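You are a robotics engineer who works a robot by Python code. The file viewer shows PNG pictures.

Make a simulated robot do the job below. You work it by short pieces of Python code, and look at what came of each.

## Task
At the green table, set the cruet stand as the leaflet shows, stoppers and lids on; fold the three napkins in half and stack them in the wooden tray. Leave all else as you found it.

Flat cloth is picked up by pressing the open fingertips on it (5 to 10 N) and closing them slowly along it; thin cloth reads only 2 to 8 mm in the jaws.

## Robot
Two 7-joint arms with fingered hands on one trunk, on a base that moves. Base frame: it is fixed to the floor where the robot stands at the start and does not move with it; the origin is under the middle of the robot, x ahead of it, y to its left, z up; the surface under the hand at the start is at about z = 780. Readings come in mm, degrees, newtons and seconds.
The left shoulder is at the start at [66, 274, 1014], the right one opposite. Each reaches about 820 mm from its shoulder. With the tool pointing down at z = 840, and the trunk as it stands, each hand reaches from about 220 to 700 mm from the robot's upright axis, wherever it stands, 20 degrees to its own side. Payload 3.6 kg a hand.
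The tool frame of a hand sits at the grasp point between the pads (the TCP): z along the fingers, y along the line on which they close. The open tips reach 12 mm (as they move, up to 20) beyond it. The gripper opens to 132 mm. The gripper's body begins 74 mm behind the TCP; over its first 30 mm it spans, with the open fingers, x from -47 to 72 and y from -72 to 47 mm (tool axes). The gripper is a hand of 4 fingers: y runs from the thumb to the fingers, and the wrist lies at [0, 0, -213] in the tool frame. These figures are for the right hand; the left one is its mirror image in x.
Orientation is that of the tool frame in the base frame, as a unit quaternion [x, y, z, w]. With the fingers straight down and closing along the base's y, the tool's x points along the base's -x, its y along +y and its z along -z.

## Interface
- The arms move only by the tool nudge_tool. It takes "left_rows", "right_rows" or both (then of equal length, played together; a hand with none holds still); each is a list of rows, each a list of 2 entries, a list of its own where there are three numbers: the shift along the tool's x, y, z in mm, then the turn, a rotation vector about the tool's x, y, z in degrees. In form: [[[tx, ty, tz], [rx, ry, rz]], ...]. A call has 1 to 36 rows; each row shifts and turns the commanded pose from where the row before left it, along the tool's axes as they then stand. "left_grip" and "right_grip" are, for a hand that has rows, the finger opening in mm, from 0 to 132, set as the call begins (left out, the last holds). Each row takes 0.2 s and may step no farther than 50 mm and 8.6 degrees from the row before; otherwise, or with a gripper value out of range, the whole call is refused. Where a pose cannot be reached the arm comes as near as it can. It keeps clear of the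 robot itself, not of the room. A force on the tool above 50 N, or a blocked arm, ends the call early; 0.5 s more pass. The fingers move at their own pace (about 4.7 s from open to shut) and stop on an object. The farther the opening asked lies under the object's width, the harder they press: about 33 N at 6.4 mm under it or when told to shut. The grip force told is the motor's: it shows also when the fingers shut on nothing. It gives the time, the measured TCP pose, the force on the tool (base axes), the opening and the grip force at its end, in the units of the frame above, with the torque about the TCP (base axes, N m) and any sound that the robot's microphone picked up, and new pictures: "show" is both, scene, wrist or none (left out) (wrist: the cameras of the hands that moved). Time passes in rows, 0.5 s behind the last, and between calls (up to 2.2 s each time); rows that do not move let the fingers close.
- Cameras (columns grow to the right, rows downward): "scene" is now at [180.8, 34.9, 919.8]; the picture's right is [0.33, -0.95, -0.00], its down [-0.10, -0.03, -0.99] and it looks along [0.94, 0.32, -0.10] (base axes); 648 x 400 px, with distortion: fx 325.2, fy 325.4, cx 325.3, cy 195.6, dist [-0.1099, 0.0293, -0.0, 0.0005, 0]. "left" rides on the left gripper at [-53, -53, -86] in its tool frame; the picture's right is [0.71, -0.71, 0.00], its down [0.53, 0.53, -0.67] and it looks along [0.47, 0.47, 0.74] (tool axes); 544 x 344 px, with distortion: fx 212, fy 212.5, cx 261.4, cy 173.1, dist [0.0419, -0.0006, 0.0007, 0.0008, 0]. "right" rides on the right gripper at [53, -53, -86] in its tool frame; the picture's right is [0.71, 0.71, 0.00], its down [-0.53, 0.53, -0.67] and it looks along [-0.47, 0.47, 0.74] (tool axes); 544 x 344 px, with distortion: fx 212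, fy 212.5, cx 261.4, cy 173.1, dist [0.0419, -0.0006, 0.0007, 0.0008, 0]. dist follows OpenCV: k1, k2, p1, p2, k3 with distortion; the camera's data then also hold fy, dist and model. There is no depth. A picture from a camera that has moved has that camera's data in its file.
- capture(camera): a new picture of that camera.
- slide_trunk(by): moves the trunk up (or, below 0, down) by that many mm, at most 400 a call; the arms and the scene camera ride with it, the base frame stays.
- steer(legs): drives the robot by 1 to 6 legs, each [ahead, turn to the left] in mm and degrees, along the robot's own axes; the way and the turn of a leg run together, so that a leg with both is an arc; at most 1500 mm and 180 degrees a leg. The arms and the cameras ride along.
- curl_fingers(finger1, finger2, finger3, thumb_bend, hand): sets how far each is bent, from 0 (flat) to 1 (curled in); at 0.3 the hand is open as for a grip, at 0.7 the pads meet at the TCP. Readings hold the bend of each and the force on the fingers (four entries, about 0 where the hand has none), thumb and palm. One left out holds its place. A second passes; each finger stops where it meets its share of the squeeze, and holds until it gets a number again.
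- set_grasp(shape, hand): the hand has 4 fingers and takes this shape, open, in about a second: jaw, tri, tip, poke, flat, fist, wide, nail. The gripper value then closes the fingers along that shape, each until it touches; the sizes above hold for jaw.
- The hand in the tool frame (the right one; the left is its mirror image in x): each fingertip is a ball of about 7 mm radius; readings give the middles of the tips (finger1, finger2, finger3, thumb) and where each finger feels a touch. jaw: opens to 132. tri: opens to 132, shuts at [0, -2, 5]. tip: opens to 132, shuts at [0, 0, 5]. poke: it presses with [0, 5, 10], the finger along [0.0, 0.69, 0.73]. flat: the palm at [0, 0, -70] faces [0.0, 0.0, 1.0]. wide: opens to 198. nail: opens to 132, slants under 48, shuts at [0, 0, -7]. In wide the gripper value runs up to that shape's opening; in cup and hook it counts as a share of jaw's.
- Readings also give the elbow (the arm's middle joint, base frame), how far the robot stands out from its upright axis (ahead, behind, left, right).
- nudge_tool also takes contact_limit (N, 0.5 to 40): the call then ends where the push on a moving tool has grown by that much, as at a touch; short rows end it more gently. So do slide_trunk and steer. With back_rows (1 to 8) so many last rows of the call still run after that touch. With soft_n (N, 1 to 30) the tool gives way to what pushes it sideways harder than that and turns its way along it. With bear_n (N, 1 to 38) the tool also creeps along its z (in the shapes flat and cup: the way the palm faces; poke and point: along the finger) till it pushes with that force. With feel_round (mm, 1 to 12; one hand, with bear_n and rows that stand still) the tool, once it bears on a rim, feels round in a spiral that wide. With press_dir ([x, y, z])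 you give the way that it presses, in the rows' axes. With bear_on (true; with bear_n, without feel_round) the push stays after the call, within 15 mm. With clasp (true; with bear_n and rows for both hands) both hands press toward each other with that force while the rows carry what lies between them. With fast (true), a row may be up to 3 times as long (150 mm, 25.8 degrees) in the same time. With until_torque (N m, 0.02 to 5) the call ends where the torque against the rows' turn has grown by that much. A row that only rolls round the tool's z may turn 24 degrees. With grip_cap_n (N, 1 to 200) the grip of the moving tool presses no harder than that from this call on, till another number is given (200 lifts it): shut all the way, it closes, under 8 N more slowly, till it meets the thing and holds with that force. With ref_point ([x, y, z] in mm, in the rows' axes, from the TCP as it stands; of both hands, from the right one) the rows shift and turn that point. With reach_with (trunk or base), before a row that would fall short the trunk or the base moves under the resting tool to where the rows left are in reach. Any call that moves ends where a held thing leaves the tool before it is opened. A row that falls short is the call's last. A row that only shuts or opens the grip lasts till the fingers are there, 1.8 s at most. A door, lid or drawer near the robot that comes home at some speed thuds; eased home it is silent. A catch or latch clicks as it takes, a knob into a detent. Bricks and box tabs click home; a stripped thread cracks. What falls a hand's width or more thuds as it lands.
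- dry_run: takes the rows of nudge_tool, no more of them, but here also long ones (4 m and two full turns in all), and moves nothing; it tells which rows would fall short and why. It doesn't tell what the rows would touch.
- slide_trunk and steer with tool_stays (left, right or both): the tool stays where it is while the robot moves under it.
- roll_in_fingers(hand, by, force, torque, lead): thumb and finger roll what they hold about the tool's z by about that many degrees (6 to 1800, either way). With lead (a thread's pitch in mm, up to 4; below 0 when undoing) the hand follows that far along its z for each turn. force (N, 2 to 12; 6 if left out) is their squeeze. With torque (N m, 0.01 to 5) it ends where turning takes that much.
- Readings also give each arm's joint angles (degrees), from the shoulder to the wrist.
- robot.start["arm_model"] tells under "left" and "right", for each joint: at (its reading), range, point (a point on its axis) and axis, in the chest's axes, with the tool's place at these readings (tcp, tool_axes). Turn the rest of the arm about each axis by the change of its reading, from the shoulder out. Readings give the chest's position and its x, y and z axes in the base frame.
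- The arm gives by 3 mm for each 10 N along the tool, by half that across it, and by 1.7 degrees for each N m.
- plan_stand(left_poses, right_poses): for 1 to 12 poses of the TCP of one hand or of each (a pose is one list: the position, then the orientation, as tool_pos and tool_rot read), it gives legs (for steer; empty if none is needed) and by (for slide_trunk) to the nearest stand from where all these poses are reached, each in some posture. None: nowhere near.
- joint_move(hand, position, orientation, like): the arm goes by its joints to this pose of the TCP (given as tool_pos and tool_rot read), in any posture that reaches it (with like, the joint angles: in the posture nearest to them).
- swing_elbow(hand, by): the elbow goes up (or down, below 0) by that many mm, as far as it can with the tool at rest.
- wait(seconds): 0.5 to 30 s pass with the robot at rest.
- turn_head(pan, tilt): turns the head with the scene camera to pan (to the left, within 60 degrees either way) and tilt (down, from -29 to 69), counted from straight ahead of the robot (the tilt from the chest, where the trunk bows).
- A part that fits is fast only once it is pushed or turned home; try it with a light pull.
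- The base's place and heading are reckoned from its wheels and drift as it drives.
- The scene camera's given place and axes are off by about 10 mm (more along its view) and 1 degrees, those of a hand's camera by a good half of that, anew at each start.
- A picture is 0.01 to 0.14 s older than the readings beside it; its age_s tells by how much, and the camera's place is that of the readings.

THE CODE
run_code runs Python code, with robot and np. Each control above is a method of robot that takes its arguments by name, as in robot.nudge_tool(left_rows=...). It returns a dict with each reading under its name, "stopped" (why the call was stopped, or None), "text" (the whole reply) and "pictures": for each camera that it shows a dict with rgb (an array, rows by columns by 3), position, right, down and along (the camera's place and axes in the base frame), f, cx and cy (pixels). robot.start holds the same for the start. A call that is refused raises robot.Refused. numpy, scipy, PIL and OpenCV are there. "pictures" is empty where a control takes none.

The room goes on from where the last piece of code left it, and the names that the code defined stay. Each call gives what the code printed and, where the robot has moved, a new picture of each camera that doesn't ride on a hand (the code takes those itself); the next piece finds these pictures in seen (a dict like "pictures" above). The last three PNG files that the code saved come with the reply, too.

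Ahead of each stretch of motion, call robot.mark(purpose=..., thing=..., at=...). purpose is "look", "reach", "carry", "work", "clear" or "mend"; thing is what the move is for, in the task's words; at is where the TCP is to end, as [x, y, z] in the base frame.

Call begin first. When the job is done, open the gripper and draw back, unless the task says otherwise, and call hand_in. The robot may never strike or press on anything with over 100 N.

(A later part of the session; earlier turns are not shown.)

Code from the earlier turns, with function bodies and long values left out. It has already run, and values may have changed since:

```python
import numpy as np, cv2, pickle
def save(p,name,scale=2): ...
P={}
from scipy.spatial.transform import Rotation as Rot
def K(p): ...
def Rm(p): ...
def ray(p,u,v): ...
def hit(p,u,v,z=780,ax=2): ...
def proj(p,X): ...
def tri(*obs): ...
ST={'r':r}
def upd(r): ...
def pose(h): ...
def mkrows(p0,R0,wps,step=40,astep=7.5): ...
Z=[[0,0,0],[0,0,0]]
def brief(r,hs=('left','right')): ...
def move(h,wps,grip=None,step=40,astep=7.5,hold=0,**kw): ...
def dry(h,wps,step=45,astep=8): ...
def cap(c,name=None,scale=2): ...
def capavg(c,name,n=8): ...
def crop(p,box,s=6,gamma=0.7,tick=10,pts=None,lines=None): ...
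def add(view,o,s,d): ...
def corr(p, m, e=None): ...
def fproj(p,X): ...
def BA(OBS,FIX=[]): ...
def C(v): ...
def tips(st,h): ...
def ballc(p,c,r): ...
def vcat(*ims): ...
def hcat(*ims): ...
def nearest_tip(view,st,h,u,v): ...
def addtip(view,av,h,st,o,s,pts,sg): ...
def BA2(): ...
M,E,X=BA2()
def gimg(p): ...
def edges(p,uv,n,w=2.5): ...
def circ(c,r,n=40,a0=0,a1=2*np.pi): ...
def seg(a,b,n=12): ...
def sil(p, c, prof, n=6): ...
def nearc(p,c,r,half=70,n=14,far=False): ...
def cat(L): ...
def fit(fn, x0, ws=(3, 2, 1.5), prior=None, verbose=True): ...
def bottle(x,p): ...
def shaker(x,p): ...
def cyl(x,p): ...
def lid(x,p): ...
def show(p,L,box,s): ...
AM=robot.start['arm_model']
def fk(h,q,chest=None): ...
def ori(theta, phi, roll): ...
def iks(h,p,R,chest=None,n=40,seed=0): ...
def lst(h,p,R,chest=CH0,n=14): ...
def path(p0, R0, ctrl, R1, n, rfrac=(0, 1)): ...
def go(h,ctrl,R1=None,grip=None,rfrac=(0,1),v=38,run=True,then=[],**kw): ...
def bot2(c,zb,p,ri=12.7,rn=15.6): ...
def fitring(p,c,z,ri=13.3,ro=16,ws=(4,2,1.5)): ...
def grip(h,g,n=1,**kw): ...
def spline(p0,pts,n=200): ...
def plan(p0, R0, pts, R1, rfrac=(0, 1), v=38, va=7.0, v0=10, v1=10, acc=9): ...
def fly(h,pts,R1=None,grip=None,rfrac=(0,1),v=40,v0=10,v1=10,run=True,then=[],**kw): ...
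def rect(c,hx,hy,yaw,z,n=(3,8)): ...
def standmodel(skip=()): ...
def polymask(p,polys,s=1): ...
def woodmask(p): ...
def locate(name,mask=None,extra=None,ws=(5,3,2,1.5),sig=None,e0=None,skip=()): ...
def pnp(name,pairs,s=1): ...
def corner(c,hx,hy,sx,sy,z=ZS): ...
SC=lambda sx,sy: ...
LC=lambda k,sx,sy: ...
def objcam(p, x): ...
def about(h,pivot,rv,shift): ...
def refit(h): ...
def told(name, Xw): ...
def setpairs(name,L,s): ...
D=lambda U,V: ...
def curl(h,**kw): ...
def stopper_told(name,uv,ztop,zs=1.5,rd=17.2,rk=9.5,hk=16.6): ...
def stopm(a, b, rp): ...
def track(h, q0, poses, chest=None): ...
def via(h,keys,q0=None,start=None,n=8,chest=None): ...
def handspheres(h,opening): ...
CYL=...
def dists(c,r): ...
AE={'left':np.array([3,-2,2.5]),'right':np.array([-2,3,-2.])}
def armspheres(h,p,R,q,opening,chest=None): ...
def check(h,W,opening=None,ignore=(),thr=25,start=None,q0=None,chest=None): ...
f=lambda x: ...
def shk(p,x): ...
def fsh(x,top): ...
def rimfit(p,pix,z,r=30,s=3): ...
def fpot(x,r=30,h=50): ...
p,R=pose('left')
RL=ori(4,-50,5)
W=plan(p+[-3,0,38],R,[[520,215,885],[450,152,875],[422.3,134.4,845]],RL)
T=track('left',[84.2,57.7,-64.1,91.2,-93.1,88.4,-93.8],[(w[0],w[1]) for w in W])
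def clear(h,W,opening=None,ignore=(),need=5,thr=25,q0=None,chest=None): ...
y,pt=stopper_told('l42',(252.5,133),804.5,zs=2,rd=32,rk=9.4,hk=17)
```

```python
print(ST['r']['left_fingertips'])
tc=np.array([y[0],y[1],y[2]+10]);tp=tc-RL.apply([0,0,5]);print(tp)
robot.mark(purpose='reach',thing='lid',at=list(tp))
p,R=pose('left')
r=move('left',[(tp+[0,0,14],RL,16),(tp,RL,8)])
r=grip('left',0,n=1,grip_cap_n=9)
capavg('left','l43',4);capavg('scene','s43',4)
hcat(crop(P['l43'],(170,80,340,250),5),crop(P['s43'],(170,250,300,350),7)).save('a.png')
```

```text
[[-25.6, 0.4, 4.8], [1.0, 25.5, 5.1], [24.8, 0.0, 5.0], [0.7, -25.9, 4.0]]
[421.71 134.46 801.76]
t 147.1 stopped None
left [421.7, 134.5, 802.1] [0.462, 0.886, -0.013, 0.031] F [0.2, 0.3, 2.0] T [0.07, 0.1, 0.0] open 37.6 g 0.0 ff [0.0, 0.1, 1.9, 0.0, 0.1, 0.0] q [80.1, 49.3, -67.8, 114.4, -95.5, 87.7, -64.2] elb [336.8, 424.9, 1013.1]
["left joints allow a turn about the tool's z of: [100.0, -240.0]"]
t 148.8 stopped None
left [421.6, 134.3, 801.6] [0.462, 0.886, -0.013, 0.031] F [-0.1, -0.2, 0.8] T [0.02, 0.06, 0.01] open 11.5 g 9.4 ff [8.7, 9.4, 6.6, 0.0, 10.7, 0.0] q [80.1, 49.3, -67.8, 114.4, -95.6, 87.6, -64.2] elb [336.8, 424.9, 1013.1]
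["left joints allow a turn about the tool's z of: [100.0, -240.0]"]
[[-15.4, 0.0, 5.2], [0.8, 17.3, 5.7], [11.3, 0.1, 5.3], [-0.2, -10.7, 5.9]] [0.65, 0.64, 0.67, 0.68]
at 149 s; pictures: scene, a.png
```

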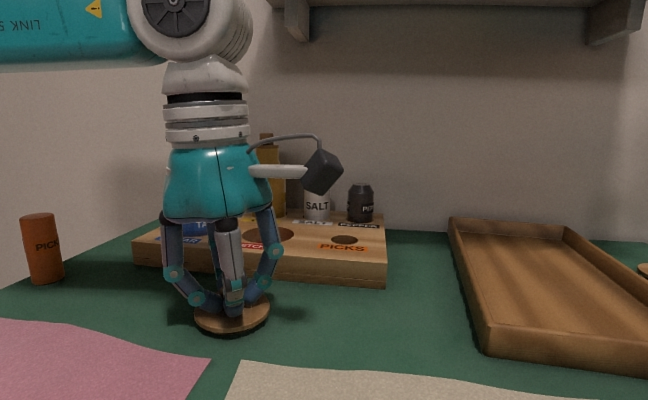

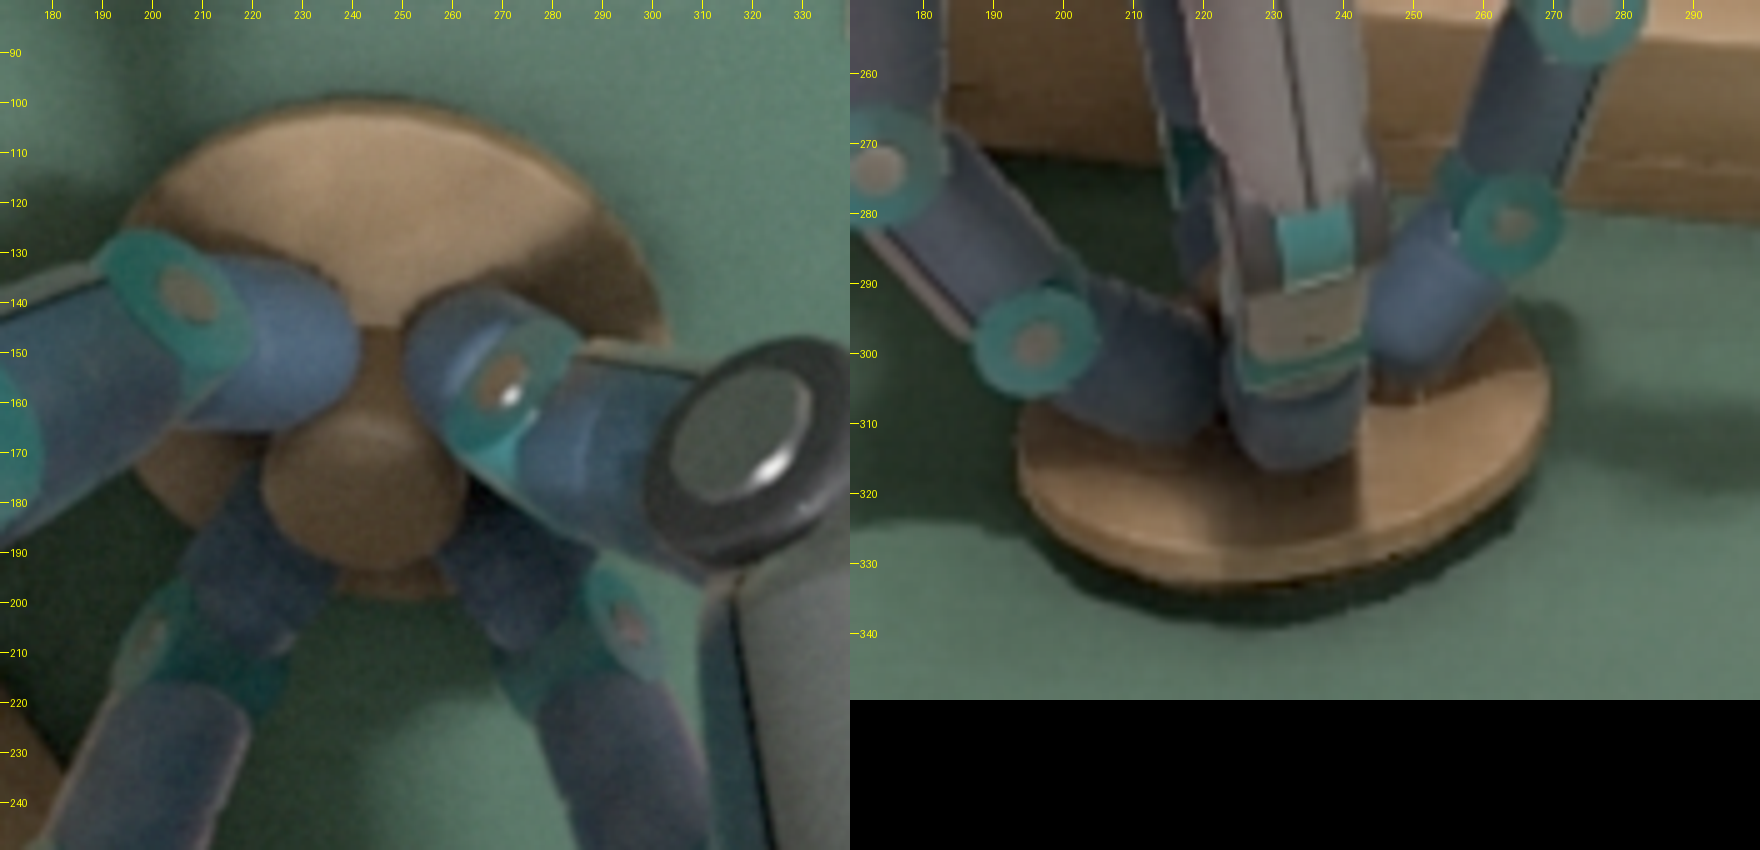

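```python
capavg('right','r43');save(P['r43'],'a.png',3)
print(pose('right'),ST['r']['right_joint angles'],ST['r']['right_opening'])
```

```text
(array([ 425.5, -348.9,  933.9]), Rotation.from_matrix(array([[-0.65, -0.66,  0.37],
                            [-0.71,  0.71,  0.01],
                            [-0.27, -0.26, -0.93]]))) [56.2, 88.2, -27.3, 128.5, 88.3, -90.2, -79.7] 89.8
at 149 s; pictures: a.png
```

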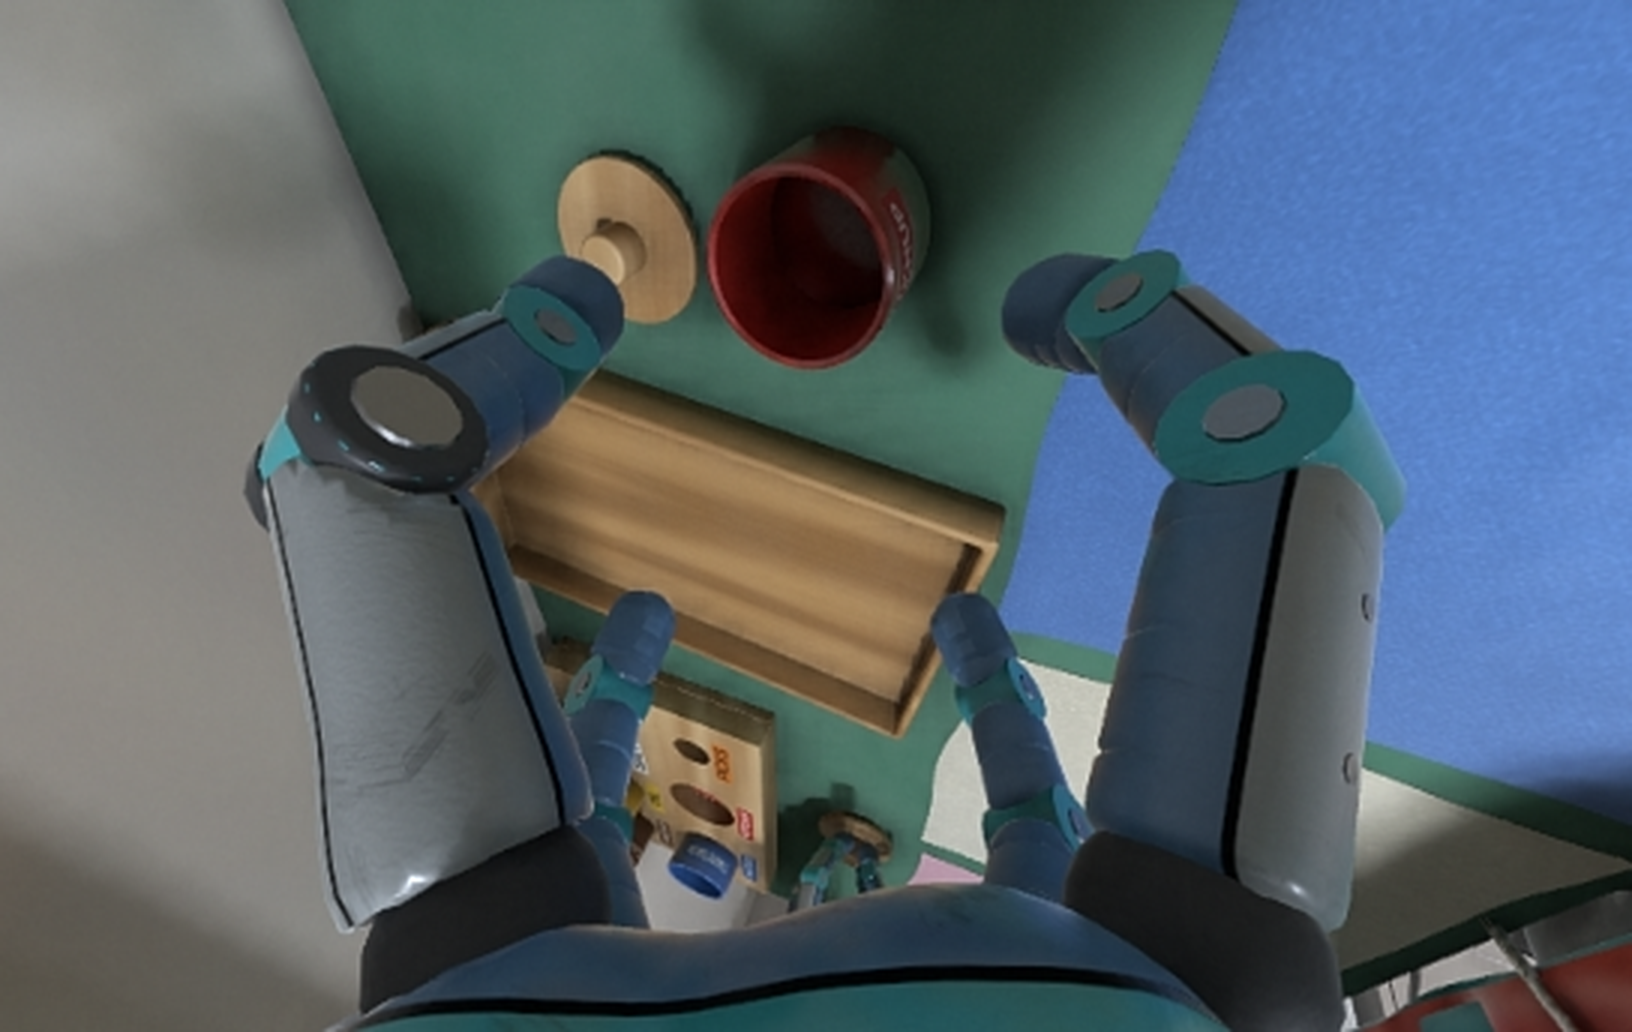

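```python
pt=corr(P['r43'],M['right']);gimg(pt)
c=rimfit(pt,[(709,250),(730,190),(790,163),(850,190),(893,270),(872,335),(810,368),(740,330)],831.5);print(c)
def fk_(x):
    a=objcam(pt,np.r_[x,0,0]);return [(a,*cat([nearc(a,[0,0,50],27,170,40),nearc(a,[0,0,50],30,90,24,far=True),nearc(a,[0,0,0],30,50,16)]))]
xk=fit(fk_,[c[0],c[1],781.5],ws=(2,1.5),prior=np.array([4,4,2]))
y2,_=stopper_told('r43',(201,86),809.5,zs=2,rd=32,rk=9.4,hk=17)
Lk=fk_(xk);hcat(show(Lk[0][0],[Lk[0][1]],(225,35,320,130),8),show(pt,[lid(np.r_[y2[:2],32,y2[2],9.4,y2[2]+17],pt)[0]],(175,40,245,120),8)).save('a.png')
for th,ph in[(14,40),(16,40),(18,40),(20,35)]:
    Rp,Rq=ori(th,0,-45),ori(th,ph,-45);tp=xk+[0,0,38]-Rp.apply([0,0,5]);tq=np.array([565.4,141.2,822+38])-Rq.apply([0,0,5])
    Wk=[(tp,Rp)]+plan(tp,Rp,[tp+[0,5,35],[480,-100,880],[530,90,868],tq],Rq)+[(tq-[0,0,31],Rq)]
    print(th,ph);check('right',Wk,60,ignore=('ket','lid1','lid1k'),thr=25)
    print(robot.plan_stand(right_poses=[list(tq)+list(Rq.as_quat())])['text'][:200])
```

```text
[ 467.89 -350.22   30.17]
fit [ 466.92 -351.3   785.17] n 81 med 0.15
fit [ 559.03 -333.1   789.81] n 51 med 0.13
14 40
20 rows; ikerr 0.1 q [ 102.  -10.  -57.   21.   73.  -79. -125.] {'stand': (4.2, 'finger', 19), 'shelf': (4.7, 'wrist', 14), 'tar': (16.7, 'finger', 19), 'oil': (22.9, 'finger', 19)}
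legs: [[0.0, 30.0]]
by: 0.0
16 40
20 rows; ikerr 0.0 q [  99.   -6.  -58.   31.   70.  -79. -119.] {'stand': (3.3, 'finger', 19), 'shelf': (7.2, 'wrist', 15), 'tar': (17.5, 'finger', 19), 'oil': (23.7, 'finger', 19)}
legs: [[0.0, 30.0]]
by: 0.0
18 40
20 rows; ikerr 0.0 q [  97.   -4.  -58.   38.   69.  -78. -116.] {'stand': (2.4, 'finger', 19), 'shelf': (9.9, 'wrist', 15), 'tar': (18.3, 'finger', 19), 'oil': (24.5, 'finger', 19)}
legs: [[0.0, 30.0]]
by: 0.0
20 35
20 rows; ikerr 0.0 q [  95.   -2.  -59.   43.   66.  -78. -108.] {'stand': (1.6, 'finger', 19), 'shelf': (12.8, 'wrist', 16), 'tar': (19.4, 'finger', 19)}
legs: [[0.0, 30.0]]
by: 0.0
at 149 s; pictures: scene, a.png
```

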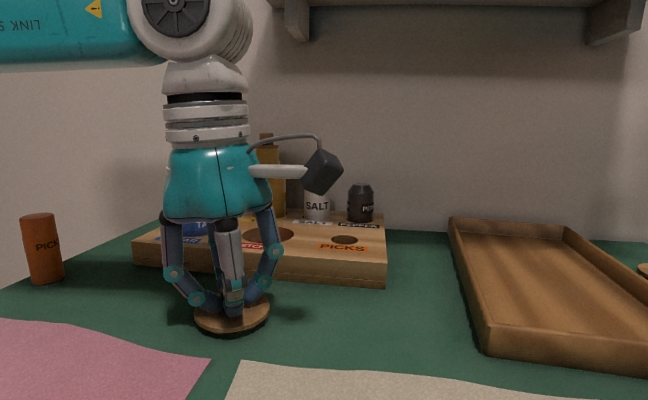

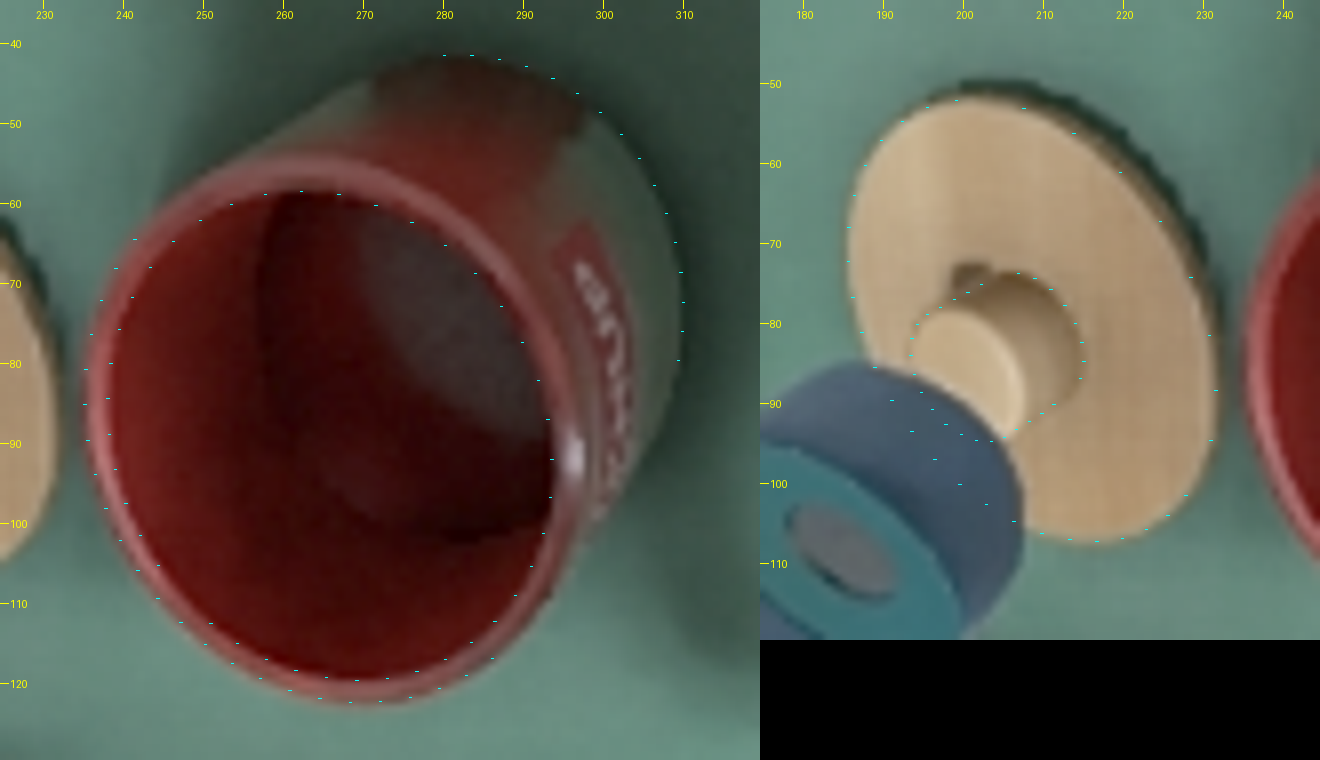

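```python
p0,R0=pose('right')
def dry(h,wps,start=None):
    p,R=pose(h) if start is None else start
    rows=mkrows(p,R,wps,4000,170);t=robot.dry_run(**{h+'_rows':rows})['text'];print('  ',t[:420].replace('\n',' | '))
for th,ph in[(14,40),(16,40),(18,40),(20,40),(22,40),(18,25),(18,55)]:
    Rp,Rq=ori(th,0,-45),ori(th,ph,-45);tp=np.array([467.5,-350.5,781.5+38])-Rp.apply([0,0,5]);tq=np.array([565.4,141.2,822+38])-Rq.apply([0,0,5])
    print(th,ph);dry('right',[(tp,Rp),(tp+[0,0,40],Rp),([480,-100,880],ori(th,ph/2,-45)),([530,90,868],Rq),(tq,Rq),(tq+[0,0,10],Rq),(tq-[0,0,31],Rq)])
```

```text
14 40
   right hand would fall short: row 5, 6, 7 (row 5: the arm would meet the robot's body; short by 23.0 mm and 0.0 degrees; no clear posture reaches the last pose from here; it does with the base 100.0 mm ahead and 0.0 to the left and the trunk moved by -300.0; it does with the tool turned by [10.0, -11.0, 0.0] degrees about the base axes; with reach_with the robot looks for a place from which the rows are in reach) | righ
16 40
   right hand would fall short: row 5, 6, 7 (row 5: the arm would meet the robot's body; short by 15.0 mm and 0.0 degrees; no clear posture reaches the last pose from here; it does with the base 100.0 mm ahead and 0.0 to the left and the trunk moved by -300.0; it does with the tool turned by [15.0, -2.0, 3.0] degrees about the base axes; with reach_with the robot looks for a place from which the rows are in reach) | right
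18 40
   right hand would fall short: row 5, 6, 7 (row 5: the arm would meet the robot's body; short by 9.0 mm and 0.0 degrees; no clear posture reaches the last pose from here; it does with the base 100.0 mm ahead and 0.0 to the left and the trunk moved by -300.0; it does with the tool turned by [15.0, -2.0, 3.0] degrees about the base axes; with reach_with the robot looks for a place from which the rows are in reach) | right 
20 40
   right hand would fall short: row 6 (row 6: the arm would meet the robot's body; short by 9.0 mm and 0.0 degrees; another posture of the arm reaches the last pose; with reach_with the robot looks for a place from which the rows are in reach) | right fingertips at the last pose, as now bent (base frame): [[563.0, 92.0, 816.0], [515.0, 147.0, 816.0], [568.0, 191.0, 841.0], [615.0, 135.0, 841.0]]
22 40
   every row is in reach | right fingertips at the last pose, as now bent (base frame): [[563.0, 92.0, 815.0], [516.0, 147.0, 815.0], [568.0, 191.0, 842.0], [614.0, 135.0, 842.0]]
18 25
   right hand would fall short: row 5, 6, 7 (row 5: the arm would meet the robot's body; short by 15.0 mm and 0.0 degrees; no clear posture reaches the last pose from here; it does with the base 100.0 mm ahead and 0.0 to the left and the trunk moved by -300.0; it does with the tool turned by [14.0, -5.0, 3.0] degrees about the base axes; with reach_with the robot looks for a place from which the rows are in reach) | right
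18 55
   right hand would fall short: row 5, 6, 7 (row 5: the arm would meet the robot's body; short by 6.0 mm and 0.0 degrees; the last pose is in reach with the trunk moved by -250.0 mm; with reach_with the robot looks for a place from which the rows are in reach) | right fingertips at the last pose, as now bent (base frame): [[575.0, 92.0, 817.0], [515.0, 133.0, 817.0], [555.0, 191.0, 840.0], [615.0, 148.0, 840.0]]
at 149 s; pictures: scene
```

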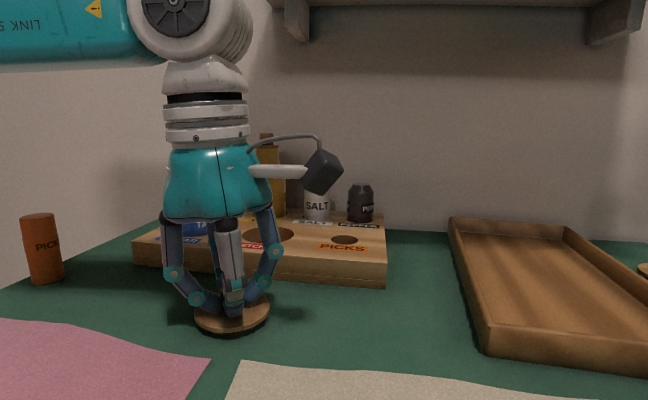

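```python
print([l for l in ST['r']['text'].split('\n') if l.startswith(('stands','robot','chest','trunk'))])
def rotw(wps,a):
    Q=Rot.from_euler('z',-a,degrees=True);o=np.array([3.5,0,0]);return [(Q.apply(np.array(p)-o)+o,Q*R) for p,R in wps]
for a in(10,15,20):
  for th,ph in[(8,25),(12,25)]:
    Rq=ori(th,ph,-45);tq=np.array([565.4,141.2,872])
    print(a,th,ph);dry('right',[([460,-200,880],ori(th,ph/2-a/2,-45))]+rotw([([530,90,872],Rq),(tq,Rq),(tq-[0,0,45],Rq)],a))
  print('left');dry('left',[([422,134,880],RL)]+rotw([([500,305,880],RL),([558,243,875],RL),([558,243,850],RL)],a))
save(P['s5'],'a.png',2)
```

```text
['trunk travel left (down, up): [-297.0, 379.0]', 'robot x, y, heading: [3.5, 0.0, 0.0]', 'stands out: [470.0, 260.0, 480.0, 640.0]', 'chest position: [21.4, -0.0, 1019.7]', 'chest axes: [[0.9951, -0.0001, -0.0985], [0.0001, 1.0, 0.0], [0.0985, 0.0, 0.9951]]']
10 8 25
   every row is in reach | right fingertips at the last pose, as now bent (base frame): [[557.0, -3.0, 817.0], [537.0, 68.0, 816.0], [608.0, 86.0, 827.0], [626.0, 16.0, 827.0]]
10 12 25
   every row is in reach | right fingertips at the last pose, as now bent (base frame): [[558.0, -2.0, 814.0], [538.0, 68.0, 814.0], [608.0, 86.0, 829.0], [626.0, 16.0, 829.0]]
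left
   every row is in reach | left fingertips at the last pose, as now bent (base frame): [[599.0, 130.0, 847.0], [608.0, 150.0, 845.0], [587.0, 154.0, 845.0], [582.0, 139.0, 845.0]]
15 8 25
   every row is in reach | right fingertips at the last pose, as now bent (base frame): [[555.0, -51.0, 817.0], [541.0, 21.0, 816.0], [613.0, 33.0, 827.0], [625.0, -38.0, 827.0]]
15 12 25
   every row is in reach | right fingertips at the last pose, as now bent (base frame): [[555.0, -51.0, 814.0], [542.0, 21.0, 814.0], [613.0, 33.0, 829.0], [625.0, -38.0, 829.0]]
left
   every row is in reach | left fingertips at the last pose, as now bent (base frame): [[608.0, 77.0, 847.0], [619.0, 97.0, 845.0], [599.0, 103.0, 845.0], [592.0, 88.0, 845.0]]
20 8 25
   every row is in reach | right fingertips at the last pose, as now bent (base frame): [[548.0, -99.0, 817.0], [541.0, -26.0, 816.0], [614.0, -20.0, 827.0], [619.0, -92.0, 827.0]]
20 12 25
   every row is in reach | right fingertips at the last pose, as now bent (base frame): [[549.0, -99.0, 814.0], [542.0, -26.0, 814.0], [613.0, -20.0, 829.0], [619.0, -92.0, 829.0]]
left
   every row is in reach | left fingertips at the last pose, as now bent (base frame): [[612.0, 25.0, 847.0], [625.0, 43.0, 845.0], [605.0, 51.0, 845.0], [598.0, 36.0, 845.0]]
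at 149 s; pictures: scene, a.png
```

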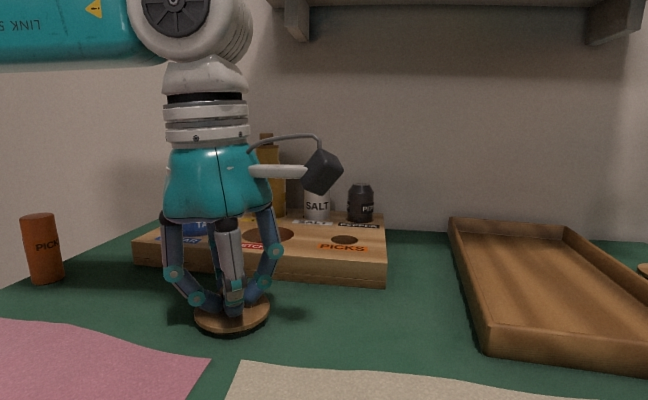

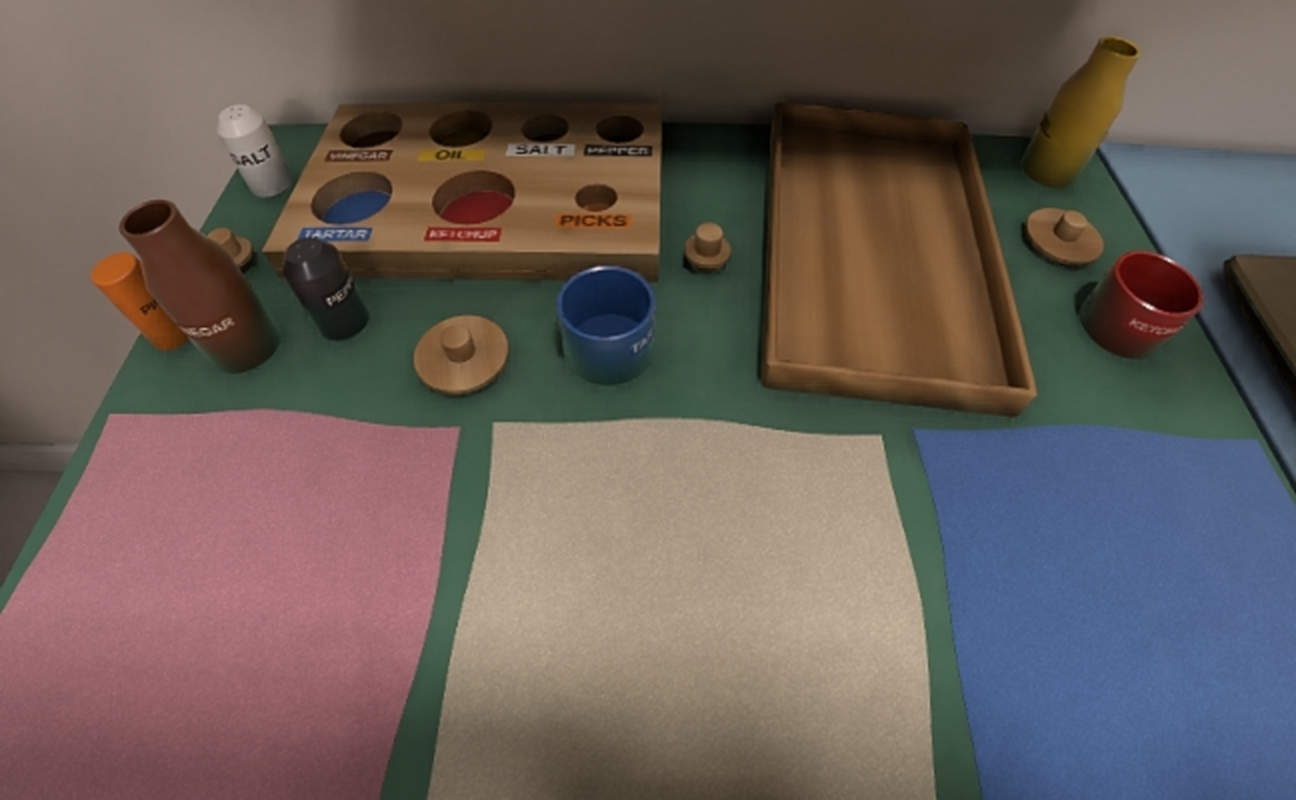

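```python
def move2(WL,WR,gl=None,gr=None,hold=0,astep=8.55,**kw):
    a={};rs={}
    for h,Wx in(('left',WL),('right',WR)):
        p,R=pose(h);rs[h]=mkrows(p,R,Wx,50,astep) if Wx else []
    n=max(len(v) for v in rs.values())+hold
    for h in rs:a[h+'_rows']=rs[h]+[Z]*(n-len(rs[h]))
    if gl is not None:a['left_grip']=gl
    if gr is not None:a['right_grip']=gr
    r=upd(robot.nudge_tool(**a,**kw));brief(r);return r
del CYL['lid1'],CYL['lid1k']
pl,Rl=pose('left');pr,Rr=pose('right')
RK=ori(14,0,-45);tk=np.array([467.5,-350.5,781.5+38])-RK.apply([0,0,5])
WL=plan(pl,Rl,[pl+[0,1,22],[432,190,862],[470,270,875],[497,303,875]],RL,v0=5)
WR=plan(pr,Rr,[[450,-350,895],tk+[0,0,36]],RK,v=16)
clear('left',WL,need=8);clear('right',WR,84,ignore=('ket',),need=6)
robot.mark(purpose='reach',thing='ketchup pot',at=list(tk+[0,0,36]))
r=move2(WL,WR,gr=84)
capavg('right','r44');save(P['r44'],'a.png',3)
```

```text
10 rows; ikerr 0.0 q [ 79.  70. -60. 100. -85.  92. -97.] {'table': (16.6, 'finger', 0)}
6 rows; ikerr 0.0 q [ 56.  77. -37. 116.  81. -92. -85.] {}
t 151.3 stopped None
left [497.2, 304.0, 874.4] [0.463, 0.886, -0.014, 0.033] F [0.2, 0.1, -0.3] T [-0.02, 0.03, -0.01] open 10.9 g 9.3 ff [8.9, 9.3, 6.6, 0.0, 10.2, 0.1] q [79.3, 70.2, -60.4, 100.3, -84.8, 91.2, -97.3] elb [272.2, 508.1, 1059.1]
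right [466.2, -350.9, 860.1] [-0.381, 0.916, -0.048, 0.114] F [0.0, -0.2, -0.3] T [0.02, -0.03, 0.01] open 83.0 g 0.1 ff [0.0, 0.0, 0.1, 0.0, 0.0, 0.0] q [55.8, 77.1, -36.9, 116.8, 80.8, -91.4, -85.3] elb [212.0, -552.0, 1015.0]
["left joints allow a turn about the tool's z of: [70.0, -270.0]", "right joints allow a turn about the tool's z of: [260.0, -80.0]"]
at 151 s; pictures: scene, a.png
```

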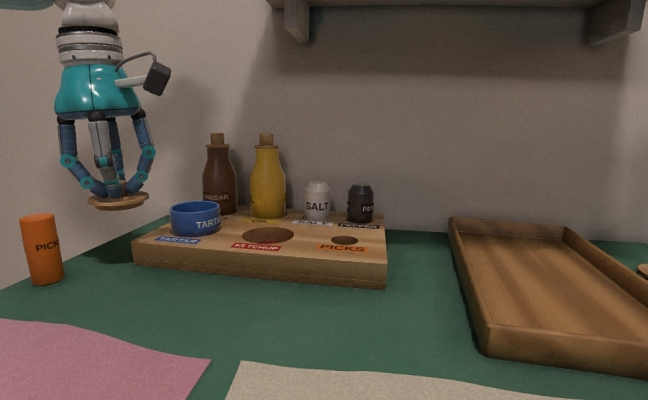

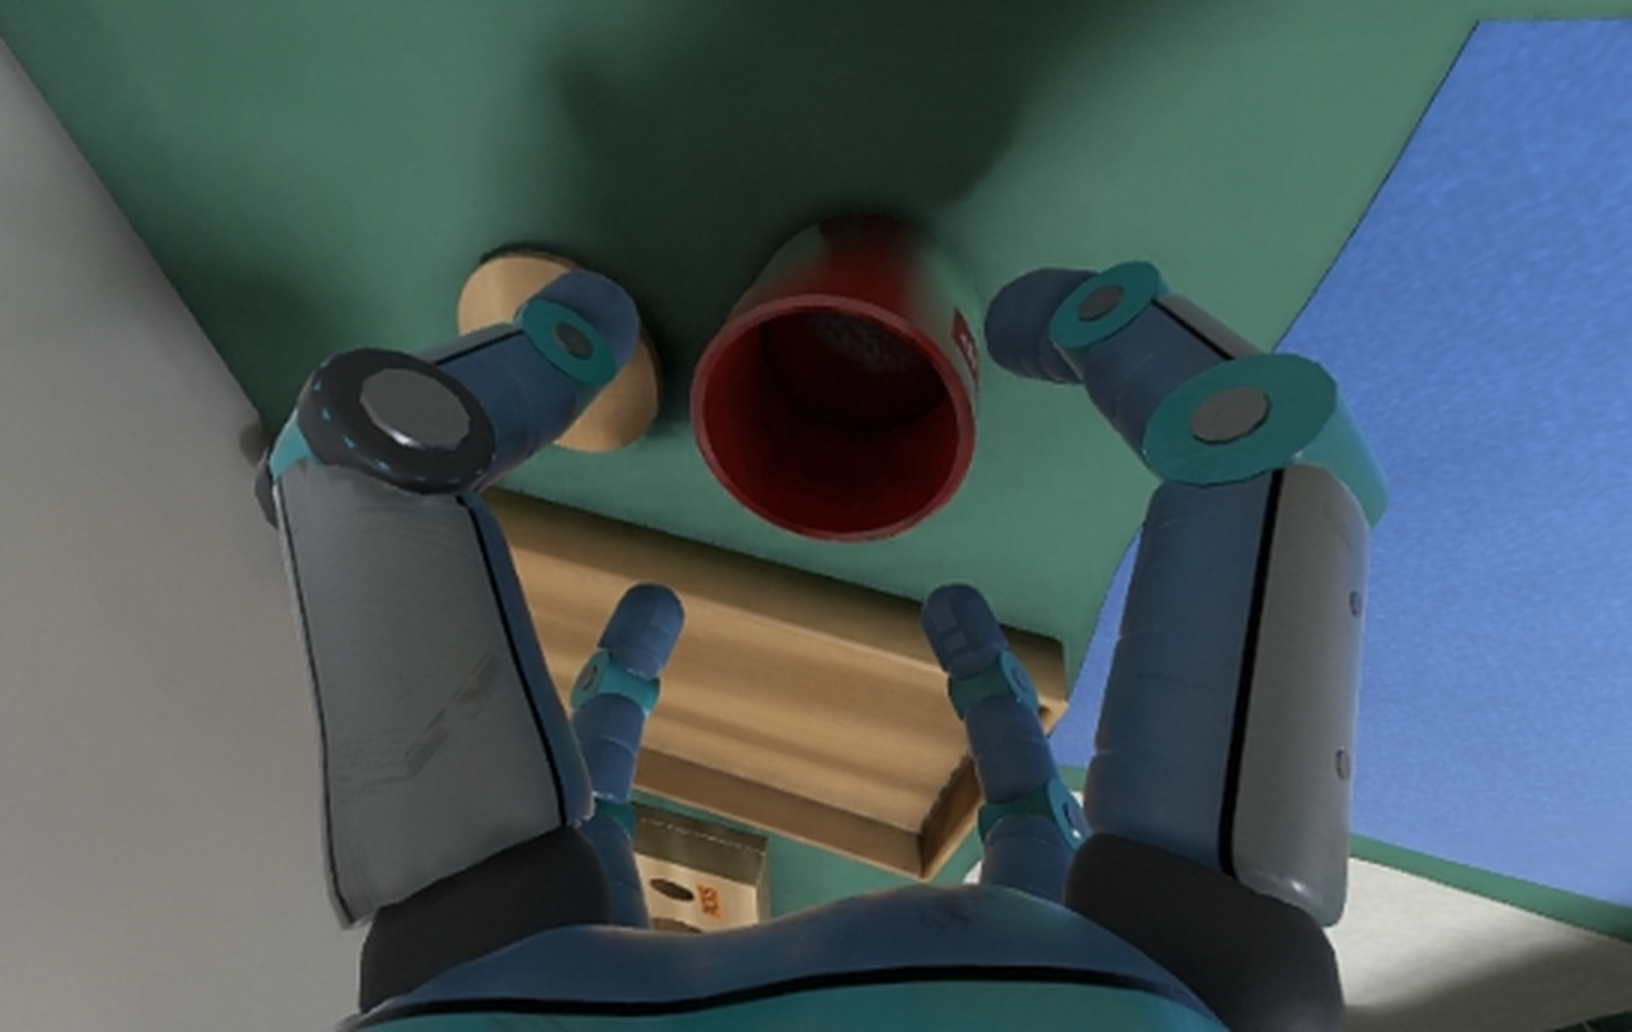

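```python
pt=corr(P['r44'],M['right']);gimg(pt)
c=rimfit(pt,[(691,400),(720,330),(810,293),(900,313),(975,420),(940,503),(840,543),(740,503)],831.5);print(c)
xk=fit(fk_,[c[0],c[1],781.5],ws=(2,1.5),prior=np.array([4,4,2]))
Lk=fk_(xk);show(Lk[0][0],[Lk[0][1]],(220,60,340,190),7).save('a.png')
```

```text
[ 469.09 -349.78   31.05]
fit [ 468.52 -351.88  784.8 ] n 78 med 0.17
at 151 s; pictures: a.png
```

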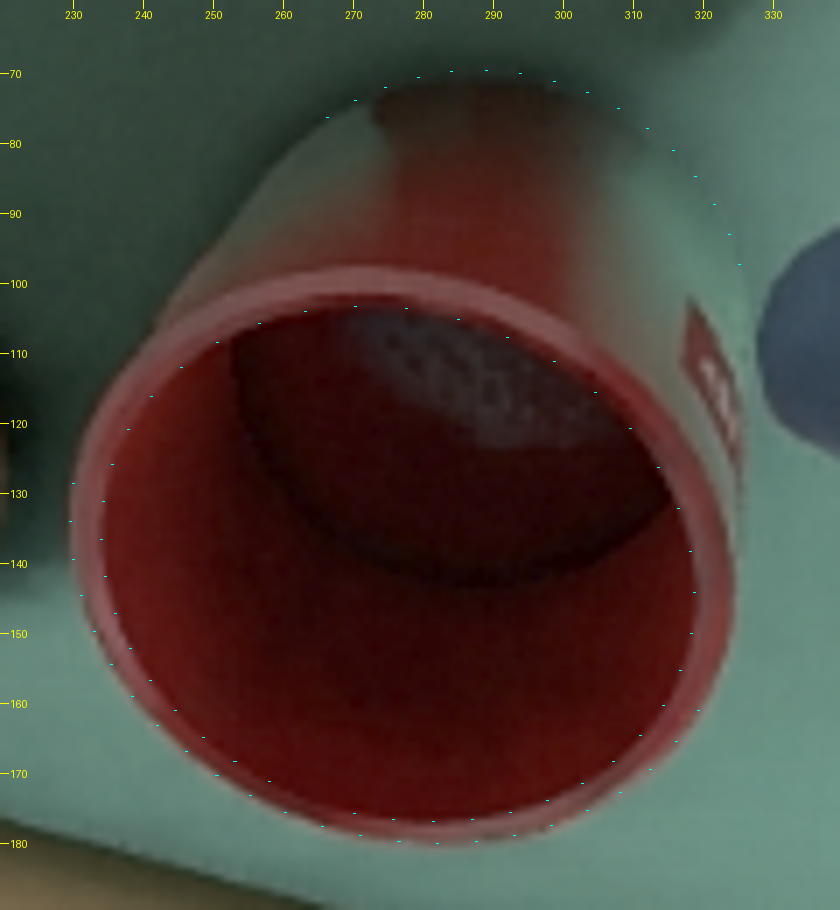

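```python
tk=np.array([468.6,-351.3,783+38.5])-RK.apply([0,0,5])
robot.mark(purpose='reach',thing='ketchup pot',at=list(tk))
r=move('right',[(tk+[0,0,14],RK,14),(tk,RK,8)])
r=grip('right',0,n=1,grip_cap_n=10)
assert 50<r['right_opening']<64
robot.mark(purpose='carry',thing='ketchup pot',at=list(tk+[0,0,40]))
r=move('right',[(tk+[0,0,6],RK,6),(tk+[0,0,40],RK,17)])
capavg('right','r45');save(P['r45'],'a.png',2)
```

```text
t 152.6 stopped None
right [467.2, -351.2, 826.9] [-0.377, 0.918, -0.048, 0.112] F [0.4, 0.3, -0.3] T [-0.06, 0.04, 0.0] open 83.0 g 0.0 ff [0.1, 0.0, 0.0, 0.0, 0.0, 0.1] q [52.4, 75.8, -38.8, 116.8, 76.8, -88.2, -84.7] elb [209.9, -552.0, 1000.0]
["right joints allow a turn about the tool's z of: [260.0, -80.0]"]
t 154.5 stopped None
right [467.1, -351.4, 827.1] [-0.377, 0.918, -0.048, 0.112] F [0.0, 0.1, -0.5] T [-0.09, 0.05, 0.0] open 55.9 g 9.9 ff [9.2, 9.4, 8.8, 0.0, 9.9, 0.1] q [52.5, 75.8, -38.8, 116.8, 76.9, -88.3, -84.7] elb [209.9, -552.0, 1000.0]
["right joints allow a turn about the tool's z of: [260.0, -80.0]"]
[[34.7, 0.1, 4.7], [0.6, 35.6, 4.8], [-33.8, -0.3, 5.3], [0.3, -33.6, 4.6]] [0.53, 0.53, 0.53, 0.53]
t 155.6 stopped None
right [467.3, -350.6, 866.0] [-0.38, 0.917, -0.043, 0.114] F [0.4, 0.0, -1.3] T [-0.02, 0.03, 0.01] open 55.8 g 10.0 ff [9.0, 9.3, 8.2, 0.1, 9.8, 0.0] q [56.4, 77.0, -36.5, 116.1, 81.8, -92.0, -85.7] elb [214.1, -552.0, 1017.0]
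["right joints allow a turn about the tool's z of: [260.0, -80.0]"]
at 156 s; pictures: scene, a.png
```

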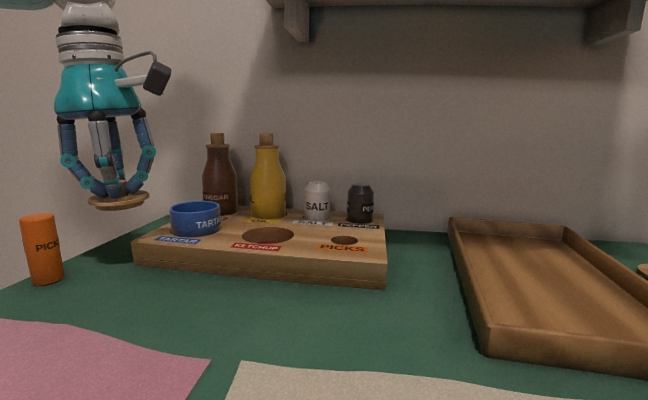

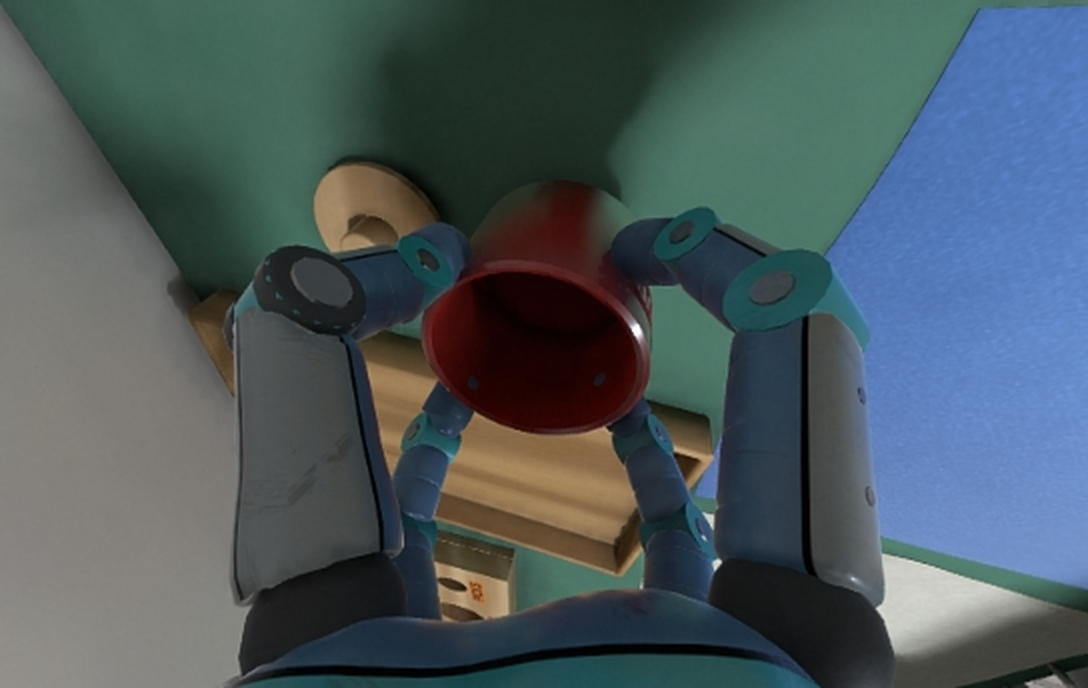

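```python
del CYL['ket']
robot.mark(purpose='carry',thing='ketchup pot',at=[521,-265,866])
r=upd(robot.steer(legs=[[0,10]],tool_stays='left'));brief(r)
print([l for l in r['text'].split('\n') if l.startswith(('stands','robot','chest','trunk'))])
capavg('scene','s46');save(P['s46'],'a.png',3)
```

```text
t 158.2 stopped None
left [497.3, 301.0, 875.0] [0.461, 0.887, -0.012, 0.033] F [0.1, 0.0, 0.2] T [0.0, 0.03, -0.01] open 10.8 g 9.1 ff [9.5, 10.4, 6.3, 0.0, 10.9, 0.0] q [85.3, 54.2, -62.8, 86.9, -87.8, 93.4, -103.8] elb [251.9, 478.1, 1051.0]
right [518.6, -267.5, 865.8] [-0.459, 0.88, -0.035, 0.115] F [0.2, 0.0, -1.0] T [-0.01, 0.02, 0.0] open 55.8 g 9.9 ff [9.0, 9.3, 8.1, 0.1, 9.8, 0.0] q [57.7, 75.4, -37.2, 116.4, 81.1, -93.2, -84.3] elb [310.0, -512.0, 1014.0]
['trunk travel left (down, up): [-298.0, 378.0]', 'robot x, y, heading: [-1.3, -8.9, 9.7]', 'stands out: [590.0, 260.0, 510.0, 620.0]', 'chest position: [21.5, -6.6, 1020.4]', 'chest axes: [[0.9812, 0.1662, -0.0983], [-0.167, 0.986, 0.0], [0.0969, 0.0164, 0.9952]]']
at 158 s; pictures: scene, a.png
```

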